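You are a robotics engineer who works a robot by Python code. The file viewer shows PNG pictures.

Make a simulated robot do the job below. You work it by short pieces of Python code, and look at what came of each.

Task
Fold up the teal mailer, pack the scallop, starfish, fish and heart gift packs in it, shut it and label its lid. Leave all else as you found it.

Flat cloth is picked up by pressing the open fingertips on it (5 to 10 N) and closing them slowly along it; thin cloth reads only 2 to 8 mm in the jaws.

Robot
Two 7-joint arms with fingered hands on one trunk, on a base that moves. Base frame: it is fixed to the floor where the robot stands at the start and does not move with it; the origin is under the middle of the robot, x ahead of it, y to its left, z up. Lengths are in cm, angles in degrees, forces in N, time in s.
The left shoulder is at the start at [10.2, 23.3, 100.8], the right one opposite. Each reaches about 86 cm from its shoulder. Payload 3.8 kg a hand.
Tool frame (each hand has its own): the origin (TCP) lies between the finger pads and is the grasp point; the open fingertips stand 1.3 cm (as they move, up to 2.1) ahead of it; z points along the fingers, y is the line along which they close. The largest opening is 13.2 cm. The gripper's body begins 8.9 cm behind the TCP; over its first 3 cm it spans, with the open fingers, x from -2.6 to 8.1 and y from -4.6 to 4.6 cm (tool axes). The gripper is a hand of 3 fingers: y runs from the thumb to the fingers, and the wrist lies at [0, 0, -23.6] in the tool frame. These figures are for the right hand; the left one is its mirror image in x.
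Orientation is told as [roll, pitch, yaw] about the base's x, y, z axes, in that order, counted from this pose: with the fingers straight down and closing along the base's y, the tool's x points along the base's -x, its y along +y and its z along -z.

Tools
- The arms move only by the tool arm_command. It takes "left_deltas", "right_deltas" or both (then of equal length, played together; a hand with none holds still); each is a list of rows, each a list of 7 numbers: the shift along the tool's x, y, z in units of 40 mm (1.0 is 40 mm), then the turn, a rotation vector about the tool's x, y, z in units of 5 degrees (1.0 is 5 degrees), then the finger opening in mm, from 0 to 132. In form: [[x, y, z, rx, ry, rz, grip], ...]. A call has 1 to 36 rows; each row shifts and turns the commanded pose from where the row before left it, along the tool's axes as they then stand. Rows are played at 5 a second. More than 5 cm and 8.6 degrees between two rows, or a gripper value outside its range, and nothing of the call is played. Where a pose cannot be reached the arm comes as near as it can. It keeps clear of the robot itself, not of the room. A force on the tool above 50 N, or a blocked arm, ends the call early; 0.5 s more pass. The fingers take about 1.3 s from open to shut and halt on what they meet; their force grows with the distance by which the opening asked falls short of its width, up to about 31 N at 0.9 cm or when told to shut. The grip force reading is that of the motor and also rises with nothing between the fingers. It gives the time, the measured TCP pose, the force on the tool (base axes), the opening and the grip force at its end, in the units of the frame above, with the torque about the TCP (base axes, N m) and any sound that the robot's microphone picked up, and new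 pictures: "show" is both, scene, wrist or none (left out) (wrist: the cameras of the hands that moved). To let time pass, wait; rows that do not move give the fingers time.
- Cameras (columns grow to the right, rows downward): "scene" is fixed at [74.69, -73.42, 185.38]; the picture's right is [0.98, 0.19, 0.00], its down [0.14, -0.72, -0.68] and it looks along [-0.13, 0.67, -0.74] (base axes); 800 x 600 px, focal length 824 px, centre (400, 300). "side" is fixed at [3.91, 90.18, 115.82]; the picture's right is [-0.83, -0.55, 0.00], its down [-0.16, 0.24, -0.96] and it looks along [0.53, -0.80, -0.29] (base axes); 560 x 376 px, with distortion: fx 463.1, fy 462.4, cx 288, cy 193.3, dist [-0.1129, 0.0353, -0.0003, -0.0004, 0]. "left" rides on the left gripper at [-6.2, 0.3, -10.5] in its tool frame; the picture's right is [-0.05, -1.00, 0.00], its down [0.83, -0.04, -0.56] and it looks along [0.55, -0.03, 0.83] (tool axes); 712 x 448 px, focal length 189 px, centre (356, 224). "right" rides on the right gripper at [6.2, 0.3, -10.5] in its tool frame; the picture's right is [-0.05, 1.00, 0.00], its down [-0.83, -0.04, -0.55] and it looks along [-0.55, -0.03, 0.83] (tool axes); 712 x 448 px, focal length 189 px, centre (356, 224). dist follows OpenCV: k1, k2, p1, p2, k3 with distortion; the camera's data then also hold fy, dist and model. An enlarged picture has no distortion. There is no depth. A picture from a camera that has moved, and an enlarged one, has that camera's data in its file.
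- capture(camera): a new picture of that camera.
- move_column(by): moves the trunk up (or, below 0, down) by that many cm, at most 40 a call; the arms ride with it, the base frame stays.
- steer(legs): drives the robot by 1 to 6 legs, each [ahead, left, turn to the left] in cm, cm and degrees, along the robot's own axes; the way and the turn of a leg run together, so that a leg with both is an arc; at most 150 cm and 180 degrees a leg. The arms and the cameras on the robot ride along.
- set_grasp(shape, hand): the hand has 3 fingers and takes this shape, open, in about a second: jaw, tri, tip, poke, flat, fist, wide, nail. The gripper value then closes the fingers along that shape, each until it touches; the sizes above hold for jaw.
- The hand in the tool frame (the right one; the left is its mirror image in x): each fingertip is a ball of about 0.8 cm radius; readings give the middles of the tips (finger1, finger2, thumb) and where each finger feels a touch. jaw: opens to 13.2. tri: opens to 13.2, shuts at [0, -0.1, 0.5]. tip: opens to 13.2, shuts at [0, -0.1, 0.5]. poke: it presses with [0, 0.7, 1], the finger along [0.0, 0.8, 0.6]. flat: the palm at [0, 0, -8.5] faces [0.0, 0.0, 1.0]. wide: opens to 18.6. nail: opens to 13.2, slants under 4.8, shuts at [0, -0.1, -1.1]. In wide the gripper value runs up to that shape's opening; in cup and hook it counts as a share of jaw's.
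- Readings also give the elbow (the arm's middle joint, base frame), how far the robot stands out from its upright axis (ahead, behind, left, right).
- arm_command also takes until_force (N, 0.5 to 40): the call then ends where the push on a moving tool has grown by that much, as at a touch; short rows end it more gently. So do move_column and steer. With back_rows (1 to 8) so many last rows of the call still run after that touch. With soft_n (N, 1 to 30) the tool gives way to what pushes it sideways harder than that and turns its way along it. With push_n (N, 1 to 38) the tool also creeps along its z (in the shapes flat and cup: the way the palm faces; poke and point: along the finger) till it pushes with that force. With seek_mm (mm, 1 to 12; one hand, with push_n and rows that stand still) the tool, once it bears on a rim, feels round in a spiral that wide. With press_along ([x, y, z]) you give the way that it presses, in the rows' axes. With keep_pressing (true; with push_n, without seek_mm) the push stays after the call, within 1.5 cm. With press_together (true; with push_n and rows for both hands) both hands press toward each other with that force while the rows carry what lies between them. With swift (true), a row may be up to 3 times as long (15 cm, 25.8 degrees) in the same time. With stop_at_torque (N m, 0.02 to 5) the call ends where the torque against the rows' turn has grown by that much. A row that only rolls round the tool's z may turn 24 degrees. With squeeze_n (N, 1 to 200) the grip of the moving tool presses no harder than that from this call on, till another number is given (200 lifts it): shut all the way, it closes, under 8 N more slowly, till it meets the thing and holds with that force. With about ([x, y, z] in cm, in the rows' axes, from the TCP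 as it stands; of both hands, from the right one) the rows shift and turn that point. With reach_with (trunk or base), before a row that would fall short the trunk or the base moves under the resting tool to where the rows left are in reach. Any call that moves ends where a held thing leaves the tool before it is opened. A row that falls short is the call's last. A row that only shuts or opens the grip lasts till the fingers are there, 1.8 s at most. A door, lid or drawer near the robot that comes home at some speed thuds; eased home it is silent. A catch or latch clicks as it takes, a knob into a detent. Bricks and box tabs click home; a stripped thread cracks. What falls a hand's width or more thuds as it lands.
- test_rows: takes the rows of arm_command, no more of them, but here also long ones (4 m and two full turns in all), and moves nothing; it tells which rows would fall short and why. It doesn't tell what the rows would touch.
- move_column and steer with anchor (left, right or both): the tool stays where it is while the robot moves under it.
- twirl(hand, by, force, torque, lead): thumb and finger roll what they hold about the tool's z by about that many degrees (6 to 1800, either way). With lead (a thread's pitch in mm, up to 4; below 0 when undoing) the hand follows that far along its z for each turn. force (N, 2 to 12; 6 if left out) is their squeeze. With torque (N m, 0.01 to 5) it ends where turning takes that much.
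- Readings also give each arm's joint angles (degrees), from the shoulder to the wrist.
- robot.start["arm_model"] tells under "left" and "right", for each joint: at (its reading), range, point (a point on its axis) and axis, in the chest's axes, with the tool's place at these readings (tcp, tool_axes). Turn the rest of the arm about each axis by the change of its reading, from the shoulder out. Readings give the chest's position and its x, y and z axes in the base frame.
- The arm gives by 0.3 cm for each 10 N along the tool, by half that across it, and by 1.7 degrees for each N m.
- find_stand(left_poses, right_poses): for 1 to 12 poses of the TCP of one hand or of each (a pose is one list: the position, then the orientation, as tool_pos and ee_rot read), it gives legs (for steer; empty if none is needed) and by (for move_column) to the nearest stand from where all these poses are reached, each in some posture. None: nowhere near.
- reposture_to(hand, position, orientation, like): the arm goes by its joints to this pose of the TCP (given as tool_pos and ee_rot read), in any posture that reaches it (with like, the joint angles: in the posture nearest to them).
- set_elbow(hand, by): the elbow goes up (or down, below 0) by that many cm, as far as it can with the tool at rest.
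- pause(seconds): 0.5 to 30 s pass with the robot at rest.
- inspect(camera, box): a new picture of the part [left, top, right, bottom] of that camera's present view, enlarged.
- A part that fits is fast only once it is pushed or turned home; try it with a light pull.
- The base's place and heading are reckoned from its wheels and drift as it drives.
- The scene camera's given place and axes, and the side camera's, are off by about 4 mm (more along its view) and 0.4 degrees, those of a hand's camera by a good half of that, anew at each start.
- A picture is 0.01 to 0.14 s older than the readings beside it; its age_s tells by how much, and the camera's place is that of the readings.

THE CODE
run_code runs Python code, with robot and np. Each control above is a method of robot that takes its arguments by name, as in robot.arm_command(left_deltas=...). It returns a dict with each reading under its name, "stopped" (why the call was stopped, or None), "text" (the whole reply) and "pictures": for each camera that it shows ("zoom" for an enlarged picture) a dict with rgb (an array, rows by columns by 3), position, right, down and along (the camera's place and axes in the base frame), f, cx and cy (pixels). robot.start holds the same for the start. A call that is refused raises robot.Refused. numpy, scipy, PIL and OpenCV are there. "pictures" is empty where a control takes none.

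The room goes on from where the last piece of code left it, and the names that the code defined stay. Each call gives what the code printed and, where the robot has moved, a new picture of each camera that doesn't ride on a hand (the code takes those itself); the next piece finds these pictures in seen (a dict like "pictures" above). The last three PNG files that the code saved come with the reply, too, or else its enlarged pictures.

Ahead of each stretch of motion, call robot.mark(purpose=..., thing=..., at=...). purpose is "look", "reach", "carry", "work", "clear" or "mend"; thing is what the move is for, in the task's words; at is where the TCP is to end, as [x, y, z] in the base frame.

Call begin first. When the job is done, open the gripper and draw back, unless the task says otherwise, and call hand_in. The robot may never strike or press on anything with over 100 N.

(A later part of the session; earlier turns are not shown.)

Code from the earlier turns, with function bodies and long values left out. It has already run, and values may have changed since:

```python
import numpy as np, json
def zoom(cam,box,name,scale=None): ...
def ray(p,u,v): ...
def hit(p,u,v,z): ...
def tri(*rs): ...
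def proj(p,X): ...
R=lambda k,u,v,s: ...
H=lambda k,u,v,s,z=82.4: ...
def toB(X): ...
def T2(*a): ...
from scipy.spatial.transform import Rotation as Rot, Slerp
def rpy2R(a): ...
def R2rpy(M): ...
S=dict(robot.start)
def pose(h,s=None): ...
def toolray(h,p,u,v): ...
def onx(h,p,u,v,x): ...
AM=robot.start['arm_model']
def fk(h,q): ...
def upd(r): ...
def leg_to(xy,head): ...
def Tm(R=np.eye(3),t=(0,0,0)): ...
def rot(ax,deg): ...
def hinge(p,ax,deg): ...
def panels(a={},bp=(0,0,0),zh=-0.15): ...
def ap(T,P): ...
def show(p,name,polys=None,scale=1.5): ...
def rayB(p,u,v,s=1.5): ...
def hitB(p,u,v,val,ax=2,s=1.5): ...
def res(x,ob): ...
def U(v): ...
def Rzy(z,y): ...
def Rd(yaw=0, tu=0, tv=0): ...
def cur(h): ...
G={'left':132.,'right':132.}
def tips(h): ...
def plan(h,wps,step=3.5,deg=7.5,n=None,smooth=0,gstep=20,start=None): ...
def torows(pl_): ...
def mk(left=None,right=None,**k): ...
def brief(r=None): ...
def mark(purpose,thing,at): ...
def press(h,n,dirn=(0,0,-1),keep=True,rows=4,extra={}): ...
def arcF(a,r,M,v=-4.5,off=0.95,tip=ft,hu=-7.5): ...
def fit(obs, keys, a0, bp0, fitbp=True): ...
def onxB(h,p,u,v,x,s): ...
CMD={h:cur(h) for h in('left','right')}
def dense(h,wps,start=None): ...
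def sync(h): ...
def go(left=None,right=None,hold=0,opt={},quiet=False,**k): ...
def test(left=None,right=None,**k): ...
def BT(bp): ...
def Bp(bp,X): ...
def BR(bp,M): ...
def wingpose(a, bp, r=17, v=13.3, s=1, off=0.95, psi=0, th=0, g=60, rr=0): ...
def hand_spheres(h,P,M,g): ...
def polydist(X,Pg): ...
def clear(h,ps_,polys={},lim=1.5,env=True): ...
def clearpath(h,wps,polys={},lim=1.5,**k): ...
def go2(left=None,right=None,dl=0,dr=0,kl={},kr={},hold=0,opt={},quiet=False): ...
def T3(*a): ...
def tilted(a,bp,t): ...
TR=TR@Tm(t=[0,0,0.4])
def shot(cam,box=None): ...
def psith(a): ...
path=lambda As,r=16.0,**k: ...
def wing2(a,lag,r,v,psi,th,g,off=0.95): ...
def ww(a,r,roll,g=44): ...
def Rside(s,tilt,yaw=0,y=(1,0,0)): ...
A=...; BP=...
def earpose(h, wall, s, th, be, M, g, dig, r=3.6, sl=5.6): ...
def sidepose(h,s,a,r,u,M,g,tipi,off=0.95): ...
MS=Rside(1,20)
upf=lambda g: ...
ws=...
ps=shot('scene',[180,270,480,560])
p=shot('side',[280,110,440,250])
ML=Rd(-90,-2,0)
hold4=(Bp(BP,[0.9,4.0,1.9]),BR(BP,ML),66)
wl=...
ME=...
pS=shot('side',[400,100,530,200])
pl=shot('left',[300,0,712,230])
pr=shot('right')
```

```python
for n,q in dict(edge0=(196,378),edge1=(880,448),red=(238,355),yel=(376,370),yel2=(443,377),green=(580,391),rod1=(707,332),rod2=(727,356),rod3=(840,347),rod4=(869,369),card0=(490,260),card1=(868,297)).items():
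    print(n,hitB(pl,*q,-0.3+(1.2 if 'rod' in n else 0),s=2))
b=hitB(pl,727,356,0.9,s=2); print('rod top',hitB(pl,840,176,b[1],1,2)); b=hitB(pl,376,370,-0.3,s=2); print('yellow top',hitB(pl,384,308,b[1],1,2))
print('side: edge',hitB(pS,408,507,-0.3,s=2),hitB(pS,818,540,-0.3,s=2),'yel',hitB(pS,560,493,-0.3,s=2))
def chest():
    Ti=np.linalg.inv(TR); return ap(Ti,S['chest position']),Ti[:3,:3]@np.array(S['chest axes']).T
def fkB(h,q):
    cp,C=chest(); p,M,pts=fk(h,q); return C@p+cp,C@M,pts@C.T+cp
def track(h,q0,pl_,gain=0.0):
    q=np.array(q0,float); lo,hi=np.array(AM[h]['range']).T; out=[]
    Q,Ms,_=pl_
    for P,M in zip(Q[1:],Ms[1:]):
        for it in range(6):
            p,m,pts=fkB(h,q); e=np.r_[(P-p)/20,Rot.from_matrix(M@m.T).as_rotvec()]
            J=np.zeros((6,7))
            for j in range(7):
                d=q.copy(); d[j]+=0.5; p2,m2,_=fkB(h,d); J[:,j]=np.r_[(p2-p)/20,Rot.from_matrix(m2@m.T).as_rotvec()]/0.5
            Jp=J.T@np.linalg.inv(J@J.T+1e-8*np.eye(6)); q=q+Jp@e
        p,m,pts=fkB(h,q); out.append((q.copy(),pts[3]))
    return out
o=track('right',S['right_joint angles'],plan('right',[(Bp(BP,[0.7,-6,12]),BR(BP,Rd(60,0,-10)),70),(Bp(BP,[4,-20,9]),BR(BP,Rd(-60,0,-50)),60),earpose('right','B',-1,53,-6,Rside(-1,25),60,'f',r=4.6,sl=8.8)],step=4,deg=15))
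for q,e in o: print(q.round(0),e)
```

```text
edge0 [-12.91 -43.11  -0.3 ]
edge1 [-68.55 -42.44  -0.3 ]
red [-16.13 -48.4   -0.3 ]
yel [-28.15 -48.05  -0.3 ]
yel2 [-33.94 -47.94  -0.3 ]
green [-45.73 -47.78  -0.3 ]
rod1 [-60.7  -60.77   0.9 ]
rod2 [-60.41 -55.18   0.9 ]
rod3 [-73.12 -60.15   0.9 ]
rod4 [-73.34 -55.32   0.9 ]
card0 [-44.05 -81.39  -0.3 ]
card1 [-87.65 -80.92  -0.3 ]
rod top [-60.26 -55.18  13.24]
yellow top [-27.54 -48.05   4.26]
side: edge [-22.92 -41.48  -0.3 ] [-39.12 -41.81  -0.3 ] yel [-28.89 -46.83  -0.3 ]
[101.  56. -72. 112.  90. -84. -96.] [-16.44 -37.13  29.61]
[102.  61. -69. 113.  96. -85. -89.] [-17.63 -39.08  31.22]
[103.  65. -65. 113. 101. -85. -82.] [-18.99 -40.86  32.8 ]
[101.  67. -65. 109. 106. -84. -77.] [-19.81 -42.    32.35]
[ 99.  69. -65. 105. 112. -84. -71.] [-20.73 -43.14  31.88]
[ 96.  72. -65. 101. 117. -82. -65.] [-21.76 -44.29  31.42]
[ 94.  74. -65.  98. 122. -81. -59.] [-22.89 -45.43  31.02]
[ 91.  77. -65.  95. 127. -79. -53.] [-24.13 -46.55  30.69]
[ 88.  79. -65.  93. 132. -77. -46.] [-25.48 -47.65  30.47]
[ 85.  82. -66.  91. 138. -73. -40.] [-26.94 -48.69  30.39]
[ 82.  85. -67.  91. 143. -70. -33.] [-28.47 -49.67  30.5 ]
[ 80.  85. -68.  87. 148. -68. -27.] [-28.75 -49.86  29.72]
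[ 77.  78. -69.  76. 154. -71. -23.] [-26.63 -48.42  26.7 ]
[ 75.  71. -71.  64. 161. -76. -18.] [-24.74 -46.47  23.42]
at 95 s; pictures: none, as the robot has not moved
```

```python
A.update(F=71,B=53,L=1,eBl=68,eFl=68,Ol=47)
TI=26
wbR=[earpose('right','B',-1,53,b,Rside(-1,TI,y),g,'f',r=r,sl=sl) for b,y,g,r,sl in[(-6,0,66,5.0,8.8),(-6,0,60,5.0,6.0),(0,0,55,4.7,5.4),(20,0,50,4.0,5.4),(40,0,46,3.4,5.5),(60,0,42,3.0,5.5),(80,0,40,2.7,5.5),(100,-1,40,2.6,5.5),(120,-3,40,2.6,5.5),(137,-5,40,2.6,5.5)]]
for b,w in zip((0,0,0,20,40,60,80,100,120,137),wbR): print(b,ap(np.linalg.inv(BT(BP)),w[0]),clear('right',w,panels(dict(A,eBr=b),BP),lim=1.0))
wr=[(Bp(BP,[0.7,-4,6]),BR(BP,Rd(80,0,-3)),60),(Bp(BP,[0.9,-8,10.5]),BR(BP,Rd(45,0,-12)),50),(Bp(BP,[2.5,-17,10]),BR(BP,Rd(-35,0,-40)),55),(wbR[0][0]+[-0.5,-1.5,2],BR(BP,Rside(-1,TI+6)),66)]
clearpath('right',wr+wbR[:1],panels(A,BP),lim=1.2)
test(right=wr+wbR)
wl2=[(Bp(BP,[-5,22.5,18]),BR(BP,Rside(1,46)),80),(Bp(BP,[-1,13,15]),BR(BP,Rside(1,70)),70),(Bp(BP,[0.9,6.0,10]),BR(BP,Rside(1,86)),66),(hold4[0]+[0,0.3,3],hold4[1],66),hold4]
wl1=[sidepose('left',1,a,r,-2,Rside(1,t),90,upf) for a,r,t in[(85,14.9,21),(70,15.0,23),(55,15.2,24),(46,15.8,25),(46,19.3,30)]]
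clearpath('left',wl2,panels(A,BP),lim=1.5,start=wl1[-1][:2])
test(left=wl1+wl2,right=[CMD['right']+(70,)]+wr)
```

```text
0 [  8.37 -20.34   2.59] {'table': (0.8, 'f2tip')}
0 [  8.43 -17.56   2.76] {'table': (1.0, 'f2tip'), 'eBr': (0.7, 'f1tip')}
0 [  8.06 -17.15   2.86] {'eBr': (0.1, 'f1tip')}
20 [  6.44 -17.42   3.39] {'eBr': (0.2, 'f1tip')}
40 [  4.71 -17.11   4.09] {'eBr': (0.2, 'f1tip')}
60 [  3.29 -16.     4.81] {'eBr': (0.1, 'f1tip')}
80 [  2.22 -14.26   5.32] {'eBr': (0.1, 'f1tip')}
100 [  1.74 -12.08   5.55] {'eBr': (0.2, 'f1tip')}
120 [ 2.01 -9.8   5.34] {'eBr': (0.1, 'f1tip')}
137 [ 2.63 -8.19  4.86] {'eBr': (0.2, 'f2tip')}
right {'table': (-0.2, 'f2tip', '0/35'), 'base': (-0.6, 'f2tip', '0/35'), 'eBr': (1.1, 'f2tip', '30/35')}
20 rows: ['every row is in reach']
left {'table': (0.8, 'thtip', '24/24'), 'base': (0.3, 'thtip', '24/24')}
16 rows: ['every row is in reach']
at 95 s; pictures: scene, side
```

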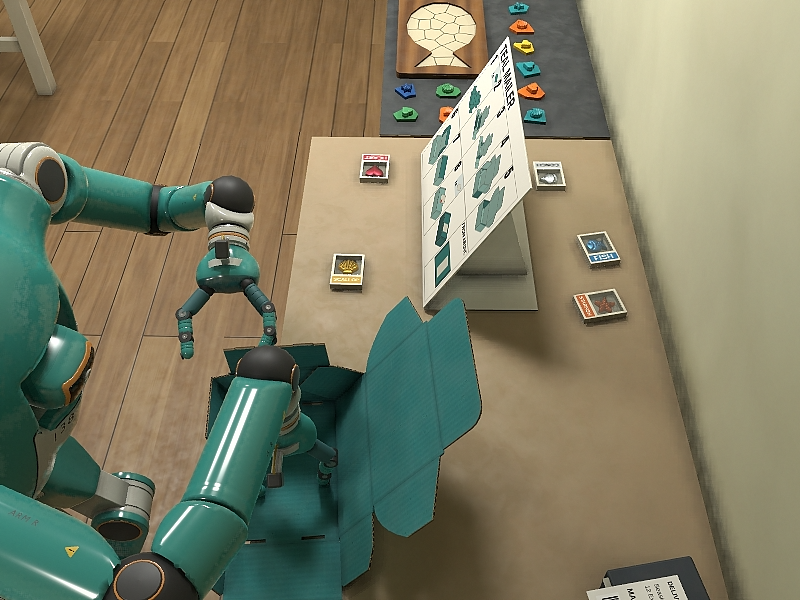

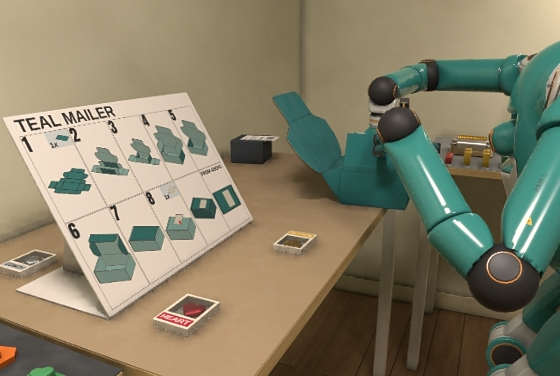

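```python
mark('clear','teal mailer left side wall',wl1[-1][0])
go(left=wl1[:3]+[sidepose('left',1,42,15.6,-2,Rside(1,24),90,upf),sidepose('left',1,42,19.5,-2,Rside(1,28),90,upf)],step=2.4,quiet=True)
sync('right')
mark('reach','teal mailer base',hold4[0])
go2(left=wl2,right=wr,dl=5,kl=dict(step=2.4,deg=6),kr=dict(step=3,deg=8.2),hold=1)
ps=shot('scene',[170,270,500,600]); show(ps,'c.png',panels(A,BP),1.5)
pr=shot('right'); show(pr,'b.png',panels(A,BP),1.5)
```

```text
left 25 rows; off by [-0.13 -0.05 -0.08] 0.5 deg
right 25 rows; off by [-0.21 -0.29 -0.07] 1.2 deg
stopped: None
   left joints allow a turn about the tool's z of: [80.0, -270.0]
   right joints allow a turn about the tool's z of: [190.0, -180.0]
left [-8.12  0.5   1.82] z [ 0.03  0.   -1.  ] y [1.   0.07 0.03] F [-0.16  0.23  0.5 ] T [0.02 0.01 0.01] open 6.68 gf 0.1 q [  96   33  -65  101 -103   96  -90] elb [-13.47  29.81  22.57]
right [  0.57 -24.96   4.52] z [-0.05  0.85 -0.53] y [1.   0.07 0.02] F [-0.07 -0.39  0.7 ] T [0.03 0.01 0.01] open 6.56 gf 0.0 q [ 75  77 -66  72 152 -73 -11] elb [-26.67 -48.33  25.58]
at 103 s; pictures: scene, side, c.png, b.png
```

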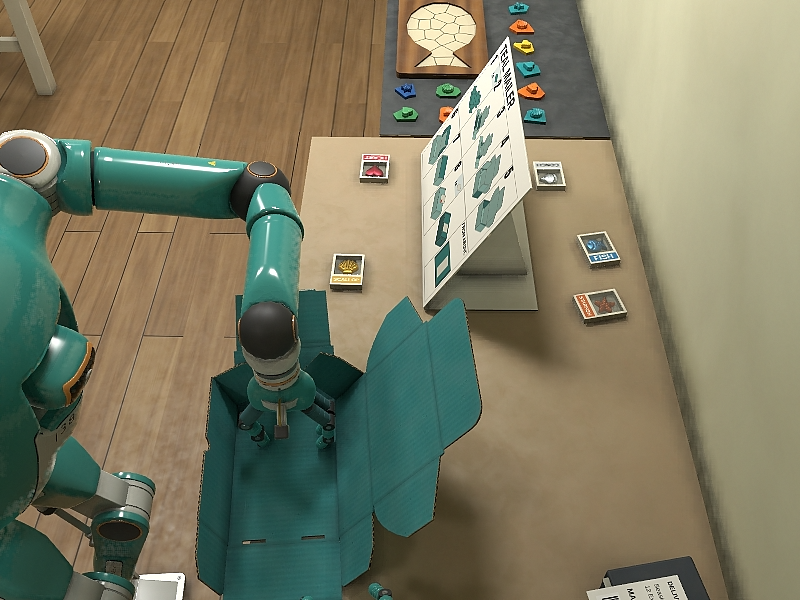

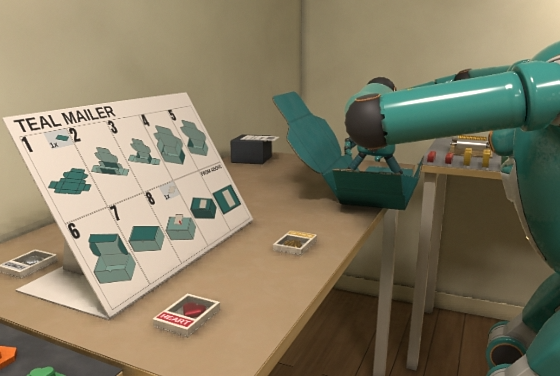

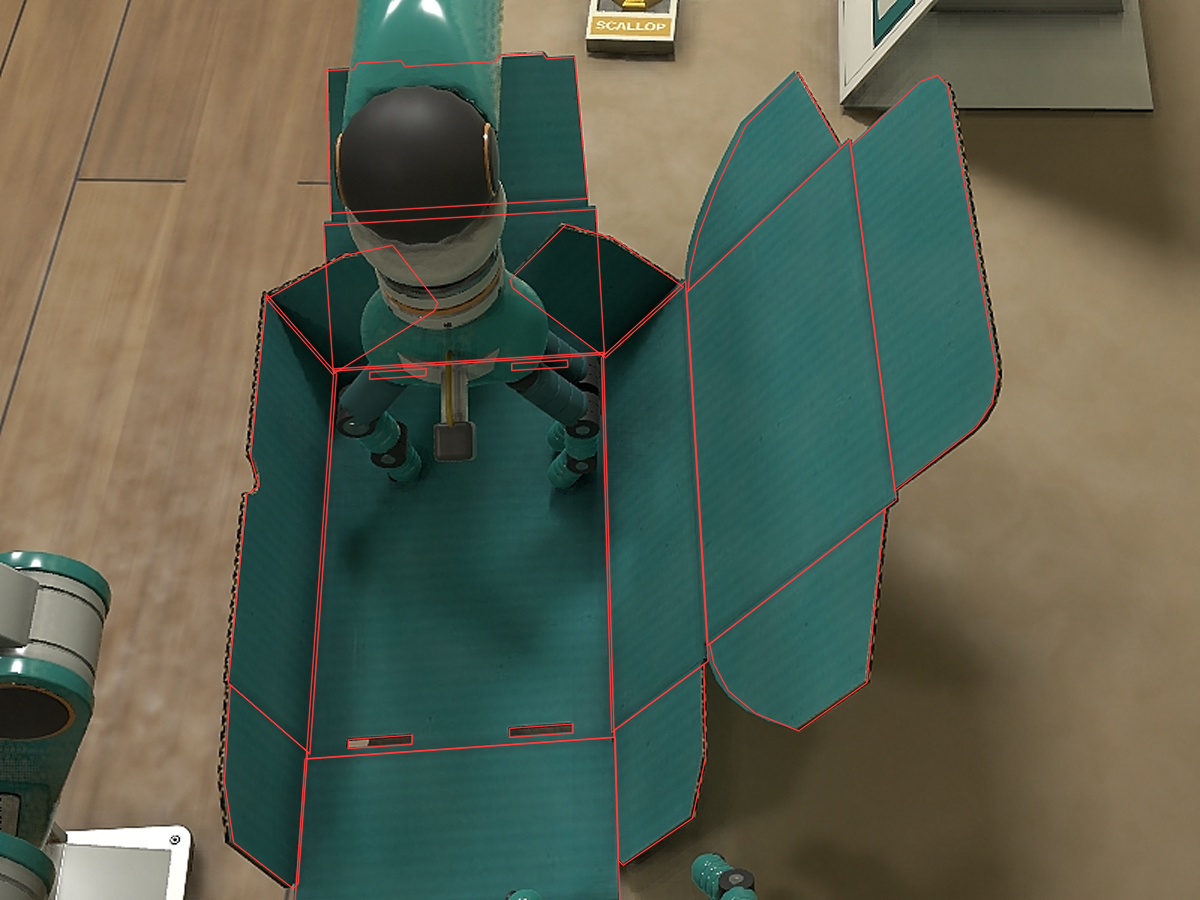

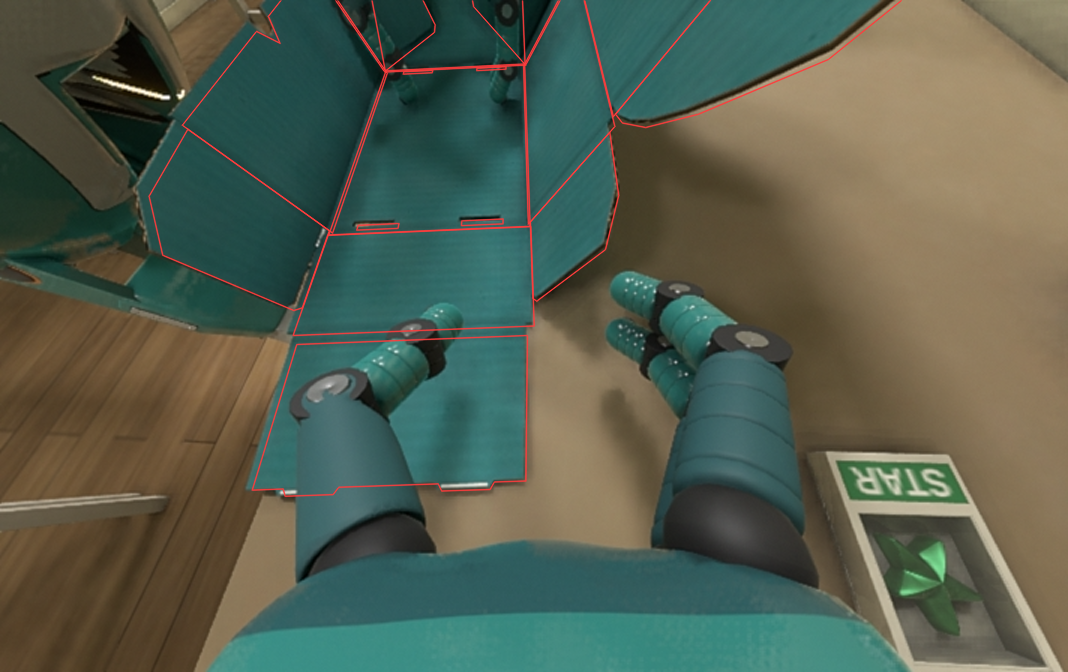

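```python
mark('work','teal mailer base',hold4[0]-[0,0,0.4])
press('left',20); sync('left')
wbR=[earpose('right','B',-1,th,b,Rside(-1,TI,y),g,'f',r=r,sl=sl) for th,b,y,g,r,sl in[(53,-6,0,66,5.0,8.8),(53,-6,0,60,5.0,6.0),(54,0,0,55,4.7,5.4),(58,20,0,50,4.0,5.4),(60,40,0,46,3.4,5.5),(60,60,0,42,3.0,5.5),(59,80,0,40,2.7,5.5),(58,100,-1,40,2.6,5.5),(57,120,-3,40,2.6,5.5),(56,137,-5,40,2.6,5.5)]]
mark('work','teal mailer right back ear',wbR[-1][0])
go(right=wbR,step=1.4,hold=2)
pr=shot('right'); show(pr,'a.png',panels(dict(A,eBr=135),BP),1.5)
wfR=[earpose('right','F',-1,72,b,Rside(-1,TI,y),g,'t',r=r,sl=sl) for b,y,g,r,sl in[(-6,0,40,4.2,8.6),(-6,0,40,4.0,6.0),(0,0,40,3.9,5.5),(20,0,34,3.6,5.5),(40,0,28,3.3,5.5),(60,0,22,3.1,5.5),(80,0,18,3.0,5.5),(100,1,18,3.0,5.5),(120,3,20,3.0,5.5),(137,4,22,3.0,5.5)]]
back=[wbR[-2],wbR[-3],wbR[-4],(Bp(BP,[1.2,-18.5,4.8]),BR(BP,Rside(-1,TI)),40),(Bp(BP,[-3,-21,4]),BR(BP,Rside(-1,TI)),40)]
print(clear('right',wfR[-1],panels(dict(A,eBr=70,eFr=137),BP),lim=1.0))
test(right=back+wfR)
mark('reach','teal mailer right front ear',wfR[1][0])
go(right=back+wfR[:1],step=2.6,quiet=True)
mark('work','teal mailer right front ear',wfR[-1][0])
go(right=wfR[1:],step=1.4,hold=2)
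pr=shot('right'); show(pr,'b.png',panels(dict(A,eBr=70,eFr=135),BP),1.5)
```

```text
stopped: None
   left_mean force: [-0.27, 1.81, 15.28]
   left_still pressing with: 20
   left_touch: [[-1.0, 4.26, 1.34], [1.28, 4.2, 1.31], [0.01, -4.67, 1.22]]
   right_mean force: [-0.01, 0.08, 0.08]
   left joints allow a turn about the tool's z of: [80.0, -270.0]
left [-7.98  0.58  1.54] z [ 0.02 -0.   -1.  ] y [1.   0.07 0.02] F [-0.06  4.49 21.8 ] T [ 0.03  0.54 -0.08] open 6.6 gf 0.0 q [  95   32  -65  100 -103   96  -91] elb [-13.46  29.54  22.62]
right [  0.69 -24.77   4.48] z [-0.05  0.85 -0.53] y [1.   0.07 0.02] F [-0.57 -0.3   0.1 ] T [-0.01  0.    0.  ] open 6.56 gf 0.0 q [ 75  77 -66  72 152 -73 -11] elb [-26.67 -48.33  25.58]
right 17 rows; off by [-0.04 -0.1  -0.26] 1.5 deg
stopped: None
   left_mean force: [-0.2, 2.78, 20.73]
   left_still pressing with: 20
   left_touch: [-, [1.37, 4.14, 1.39], [0.09, -4.72, 1.43]]
   right_mean force: [-0.43, -0.95, 0.78]
   right_touch: [-, [-1.25, 3.25, 1.18], -]
   right joints allow a turn about the tool's z of: [180.0, -200.0]
left [-8.02  0.59  1.67] z [ 0.01 -0.   -1.  ] y [1.   0.06 0.01] F [ 0.17  3.02 21.8 ] T [ 0.01  0.9  -0.14] open 6.63 gf 0.0 q [  96   32  -65   99 -102   96  -92] elb [-13.73  29.91  22.4 ]
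right [ -5.61 -11.57   4.48] z [ 0.02  0.9  -0.44] y [ 1.   -0.01  0.03] F [-0.17 -0.88  0.4 ] T [ 0.03  0.01 -0.05] open 4.03 gf 0.0 q [ 57  75 -46 104 139 -48   8] elb [-30.03 -49.69  21.  ]
{'eFr': (0.2, 'thtip'), 'eBr': (-0.3, 'f2p')}
7 rows: ['every row is in reach']
right 14 rows; off by [-0.11 -0.23 -0.45] 1.3 deg
stopped: None
   left_mean force: [1.01, 3.33, 19.97]
   left_still pressing with: 20
   left_touch: [-, [1.35, 4.31, 1.35], [0.13, -4.68, 1.32]]
   right_mean force: [0.64, -0.5, 0.04]
   right_touch: [-, -, [0.51, -2.37, 1.5]]
   right joints allow a turn about the tool's z of: [190.0, -200.0]
left [-7.98  0.57  1.65] z [ 0.01 -0.   -1.  ] y [1.   0.06 0.01] F [ 0.83  3.3  19.1 ] T [ 0.05  0.7  -0.15] open 6.67 gf 0.0 q [  95   32  -65  100 -102   96  -91] elb [-13.63  29.77  22.65]
right [-10.34 -12.13   3.85] z [-0.12  0.89 -0.44] y [0.99 0.15 0.02] F [-0.46 -0.83  0.4 ] T [-0.02 -0.01 -0.01] open 2.1 gf 0.0 q [ 46  70 -32 105 131 -61  10] elb [-32.41 -49.43  17.  ]
at 114 s; pictures: scene, side, a.png, b.png
```

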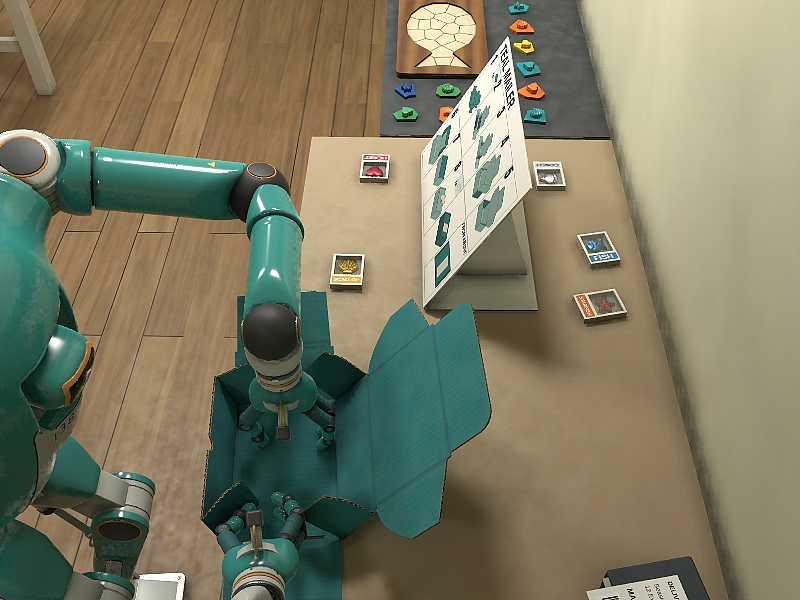

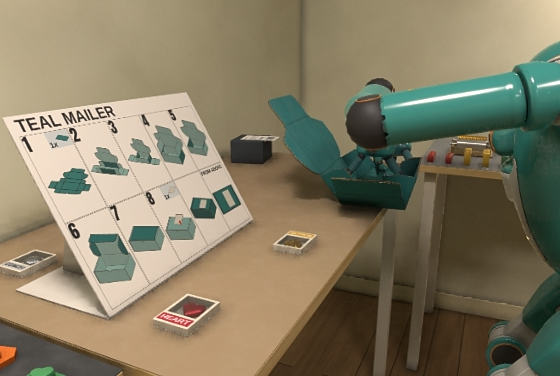

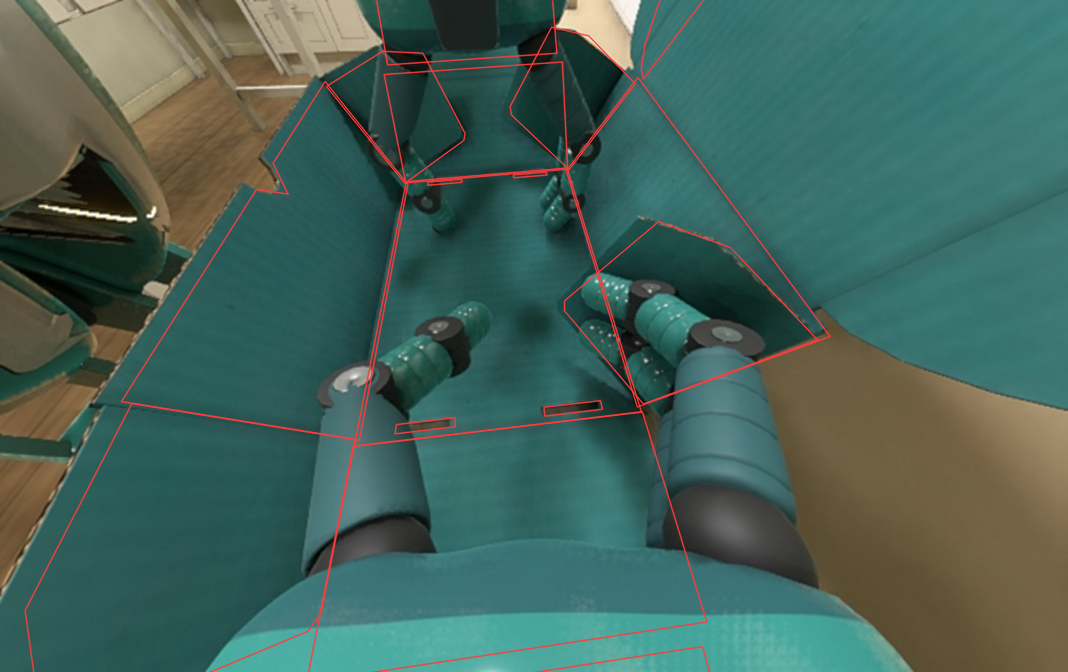

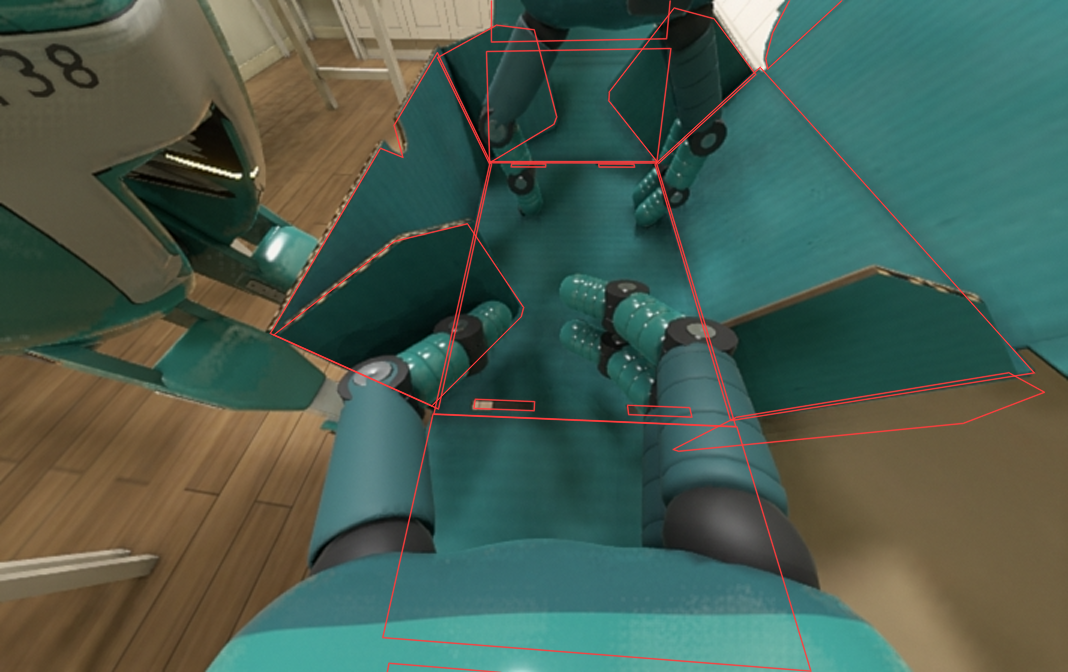

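```python
MV=BR(BP,Rside(-1,24))
wr=[wfR[-2],wfR[-3],wfR[-4],(Bp(BP,[0,-17,4.6]),MV,60),(Bp(BP,[1.5,-19,4.3]),MV,132)]
mark('reach','teal mailer front and back walls',wr[-1][0])
go(right=wr,step=2.4,gstep=30,hold=1,quiet=True)
r=upd(robot.set_grasp(shape='wide',hand='right')); brief(r); G['right']=186.; sync('right')
print(S['right_fingertips'])
ps=shot('scene',[170,270,520,600]); show(ps,'c.png',panels(dict(A,eBr=68,eFr=68,B=50),BP),1.5)
pr=shot('right'); show(pr,'b.png',panels(dict(A,eBr=68,eFr=68,B=50),BP),2)
```

```text
stopped: None
   left_still pressing with: 20
   left_touch: [-, [1.28, 4.2, 1.49], [0.22, -4.75, 1.25]]
left [-7.97  0.58  1.65] z [ 0.02 -0.   -1.  ] y [1.   0.07 0.02] F [ 0.1   1.61 19.6 ] T [ 0.04  0.62 -0.1 ] open 6.61 gf 0.1 q [  95   32  -65  100 -103   96  -91] elb [-13.55  29.93  22.3 ]
right [ -5.7  -22.61   3.93] z [-0.06  0.91 -0.41] y [1.   0.07 0.02] F [ 0.44 -1.41 -1.  ] T [-0.01  0.01 -0.01] open 18.58 gf 0.0 q [ 44  72 -26  86 139 -74  -2] elb [-33.3  -50.22  18.16]
[[1.22, 10.18, -1.22], [-1.24, 10.12, -1.25], [0.03, -10.18, -1.46]]
at 117 s; pictures: scene, side, c.png, b.png
```

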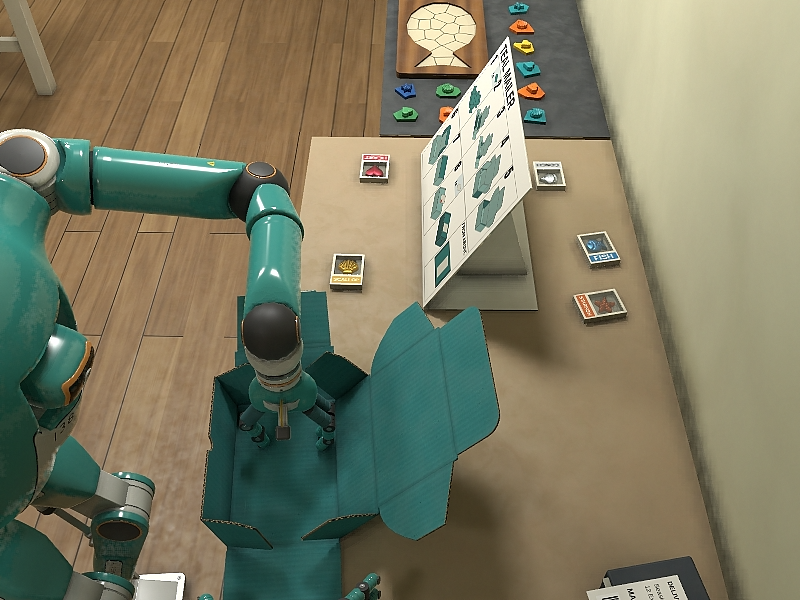

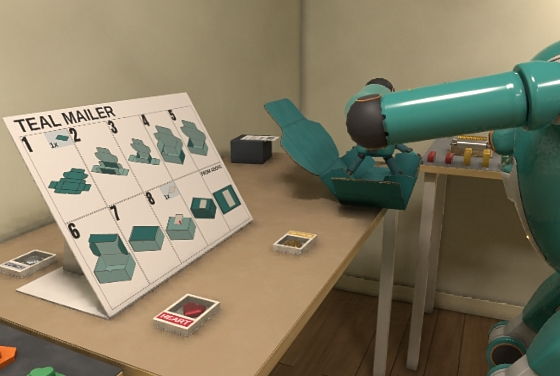

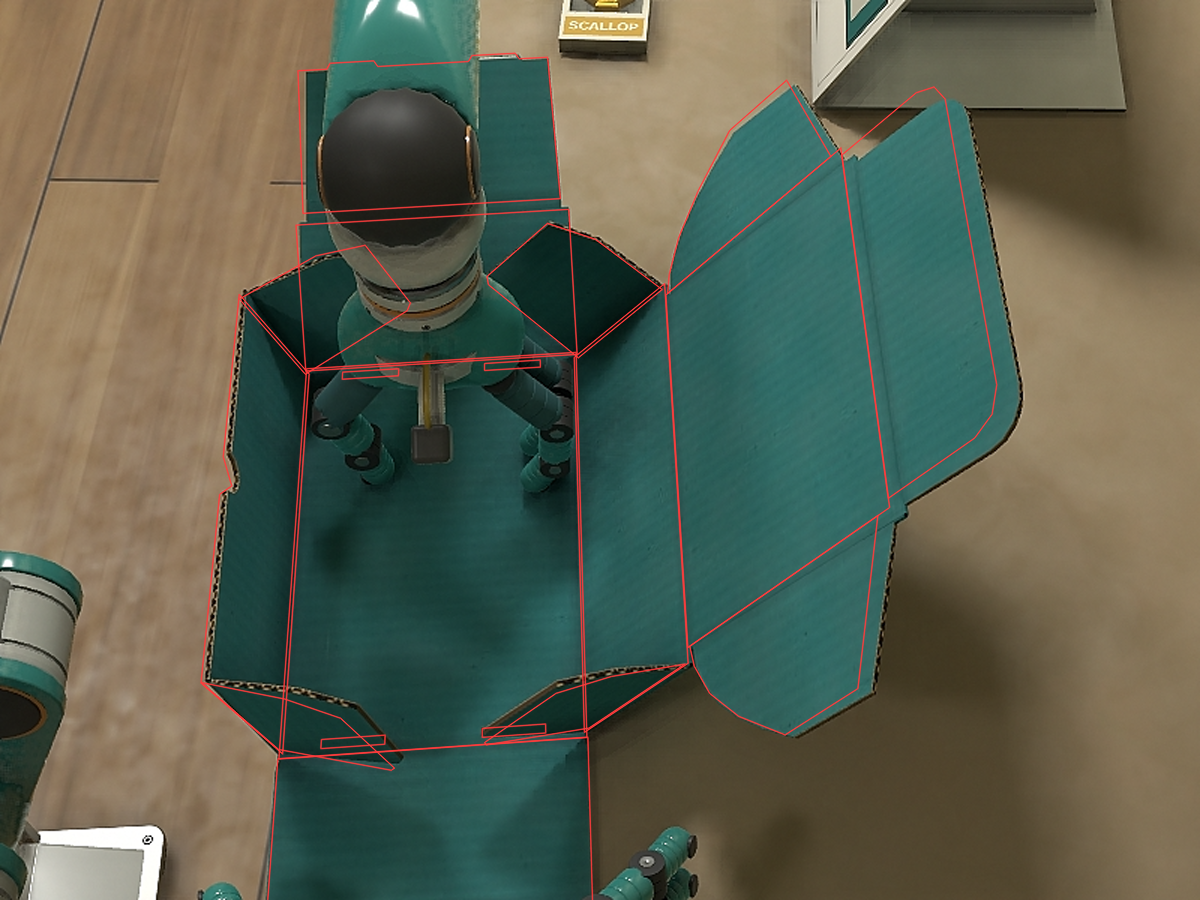

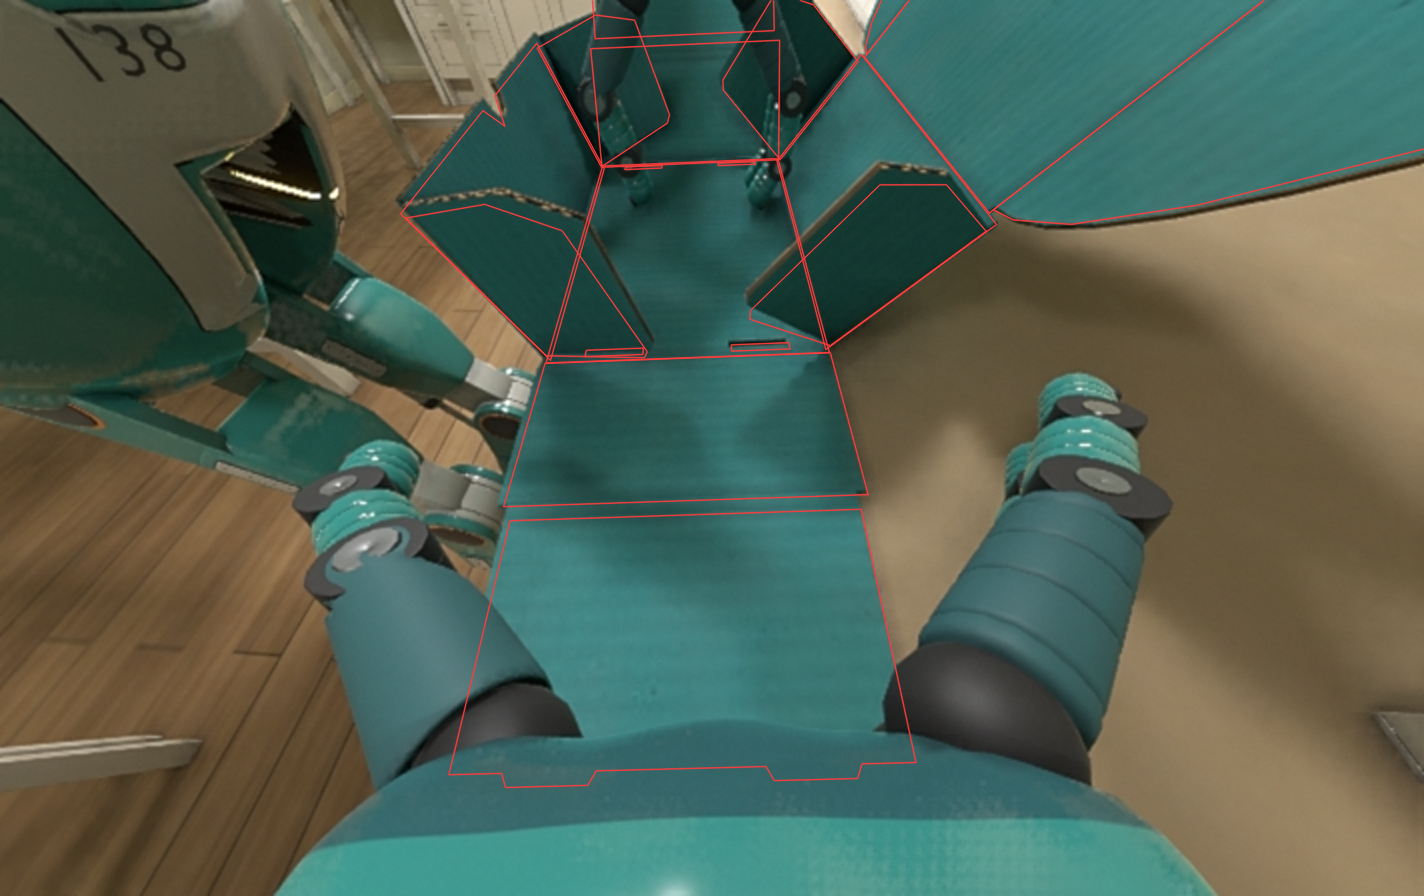

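```python
def onxc(h,p,u,v,x,s=2): return onx(h,p,u/s,v/s,x)
print(onxc('right',pr,1100,409,1.85),onxc('right',pr,1103,479,1.9),onxc('right',pr,338,483,0.75),onxc('right',pr,364,548,0.85))
print(onxB('right',ps,650,862,1.9,1.5),onxB('right',ps,677,843,1.2,1.5))
def hand_spheres(h,P,M,g):
    gi=lambda a:np.interp(g,[0,60,132,186],a)
    tip=(g/20+0.8,gi([0.5,0.5,0.45,-1.3])); dip=(gi([2.5,4.95,7.0,9.0]),gi([-0.7,-1.5,-1.5,-3.0])); pip=(gi([4.2,5.8,6.2,7.0]),gi([-3.8,-4.7,-4.8,-5.7])); base=(3.0,-9.8)
    L=[]
    for nm,x,s in(('f1',1.2,1),('f2',-1.2,1),('th',0,-1)):
        J=np.array([tip,dip,pip,base]); rad=[0.8,0.85,1.0,1.1]
        for i,n in enumerate((5,5,6)):
            for t in np.arange(n)/n:
                y,z=J[i]*(1-t)+J[i+1]*t; L.append((x,s*y,z,rad[i]*(1-t)+rad[i+1]*t,nm+('tip' if i==0 and t==0 else 'dmp'[i])))
    for y in(-1.9,0,1.9):
        for z in(-11.5,-14): L.append((0,y,z,2.75,'palm'))
    L+=[(6.5,0.3,-11.2,1.9,'cam'),(4,0.3,-12.5,1,'cam'),(-3.2,0,-11,1.3,'conn'),(-3.2,0,-14,1.3,'conn'),(0,0,-17,3.3,'wrist'),(0,0,-20,3.5,'wrist'),(0,0,-23.6,4.3,'wrist')]
    X=np.array([l[:3] for l in L],float)
    if h=='left': X[:,0]*=-1
    return X@M.T+P,np.array([l[3] for l in L]),[l[4] for l in L]
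A.update(B=49,L=0.5,eBr=75,eFr=75)
def vpose(c,yaw,tilt,g=186):
    M=Rside(-1,tilt,yaw); tip=np.array([1.2,g/20+0.83,np.interp(g,[132,186],[0.45,-1.25])])
    return Bp(BP,np.array(c)-M@tip),BR(BP,M),g
def wallangle(w,n,lo=40):
    for a in np.arange(lo,100,1.0):
        c=clear('right',w,{n:panels(dict(A,**{n:a}),BP)[n]},lim=9,env=False)
        if c and c[n][0]>=0 and a>=lo: 
            return a,c[n]
KV=[((12.9,-14,4.0),14,20),((12.8,-9.9,3.8),20,18),((11.2,-9.9,4.4),20,17),((9.9,-9.9,5.2),18,16),((9.6,-10,5.7),12,16),((9.8,-10.1,5.8),6,16),((10.1,-10.1,5.8),0,16)]
wv=[vpose(*k) for k in KV]
for w in wv: print(ap(np.linalg.inv(BT(BP)),w[0]),wallangle(w,'B',49),wallangle(w,'F',71),clear('right',w,{k:v for k,v in panels(A,BP).items() if k in('eFr','Or','Ir','Dr')},lim=1))
test(right=wv)
```

```text
[ 1.85  8.63 -2.98] [ 1.9   6.63 -5.43] [ 0.75 -9.62 -3.09] [ 0.85 -7.06 -5.42]
[ 1.9   9.03 -2.98] [ 1.2  10.22 -1.14]
[  2.89 -15.71   2.44] (np.float64(49.0), (2.2, 'f1tip')) (np.float64(71.0), (7.3, 'thtip')) {}
[  3.   -12.6    2.27] (np.float64(49.0), (-0.0, 'f1m')) (np.float64(71.0), (5.3, 'thtip')) {}
[  1.39 -12.57   2.89] (np.float64(64.0), (-0.0, 'f1d')) (np.float64(71.0), (5.0, 'thtip')) {}
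[ -0.  -12.2   3.7] (np.float64(79.0), (-0.0, 'f1d')) (np.float64(71.0), (4.3, 'thtip')) {}
[ -0.49 -11.25   4.2 ] (np.float64(84.0), (0.0, 'f1m')) (np.float64(71.0), (2.5, 'thtip')) {}
[ -0.37 -10.29   4.3 ] (np.float64(84.0), (0.0, 'f1m')) (np.float64(71.0), (0.8, 'thtip')) {'eFr': (0.9, 'thtip')}
[-0.03 -9.23  4.3 ] (np.float64(83.0), (-0.0, 'f1m')) (np.float64(79.0), (0.0, 'thd')) {'eFr': (-0.6, 'thd')}
4 rows: ['every row is in reach']
at 117 s; pictures: scene, side
```

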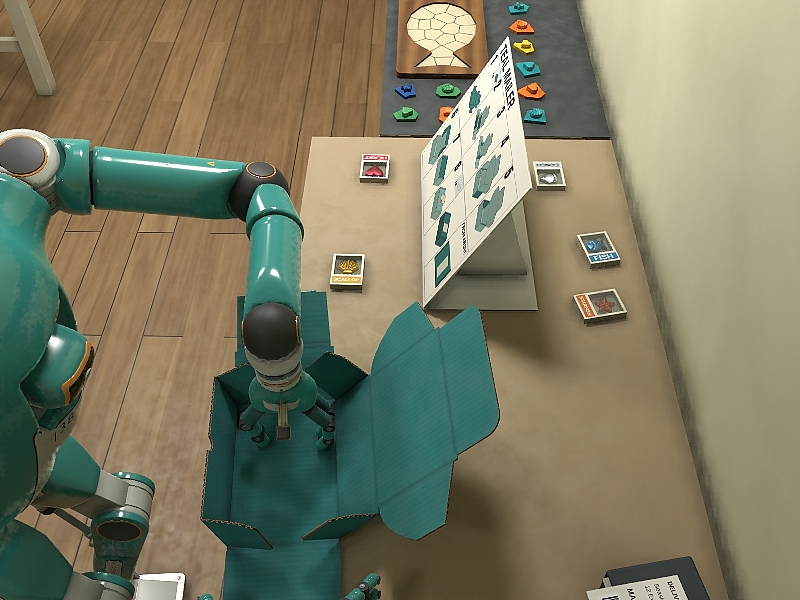

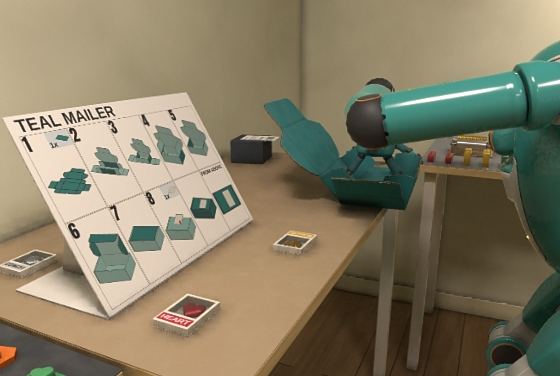

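```python
KV=[((13.0,-14,4.2),14,20),((13.0,-9.9,3.9),20,18),((11.3,-9.9,4.4),20,17),((10.1,-9.9,5.2),18,16),((9.7,-10,5.7),12,16),((9.85,-10.1,5.8),6,16),((10.15,-10.1,5.8),0,16)]
wv=[vpose(*k) for k in KV]
mark('work','teal mailer front and back walls',wv[-1][0])
go(right=wv,step=1.0,deg=4,hold=3)
ps=shot('scene',[170,230,500,600]); show(ps,'c.png',panels(dict(A,B=82,F=80),BP),1.5)
pr=shot('right'); show(pr,'b.png',panels(dict(A,B=82,F=80),BP),2)
```

```text
right 19 rows; off by [0.12 0.02 0.05] 0.2 deg
stopped: None
   left_mean force: [-0.2, 1.14, 19.26]
   left_still pressing with: 20
   left_touch: [-, [1.26, 4.32, 1.39], [0.19, -4.67, 1.33]]
   right_mean force: [0.78, -0.85, 0.01]
   right_touch: [[1.44, 8.43, -2.6], -, [0.35, -8.97, -2.23]]
   right joints allow a turn about the tool's z of: [180.0, -190.0]
left [-7.83  0.45  1.55] z [ 0.01 -0.   -1.  ] y [1.   0.07 0.01] F [-0.44  1.41 18.3 ] T [-0.03  0.72 -0.05] open 6.67 gf 0.0 q [  95   32  -65  100 -102   96  -91] elb [-13.65  30.04  22.15]
right [ -7.75 -12.69   4.35] z [-0.07  0.96 -0.27] y [1.   0.07 0.  ] F [ 2.18 -0.82 -0.2 ] T [-0.    0.05 -0.09] open 18.43 gf 0.1 q [ 43  64 -28  97 139 -63   4] elb [-32.96 -48.56  14.32]
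at 121 s; pictures: scene, side, c.png, b.png
```

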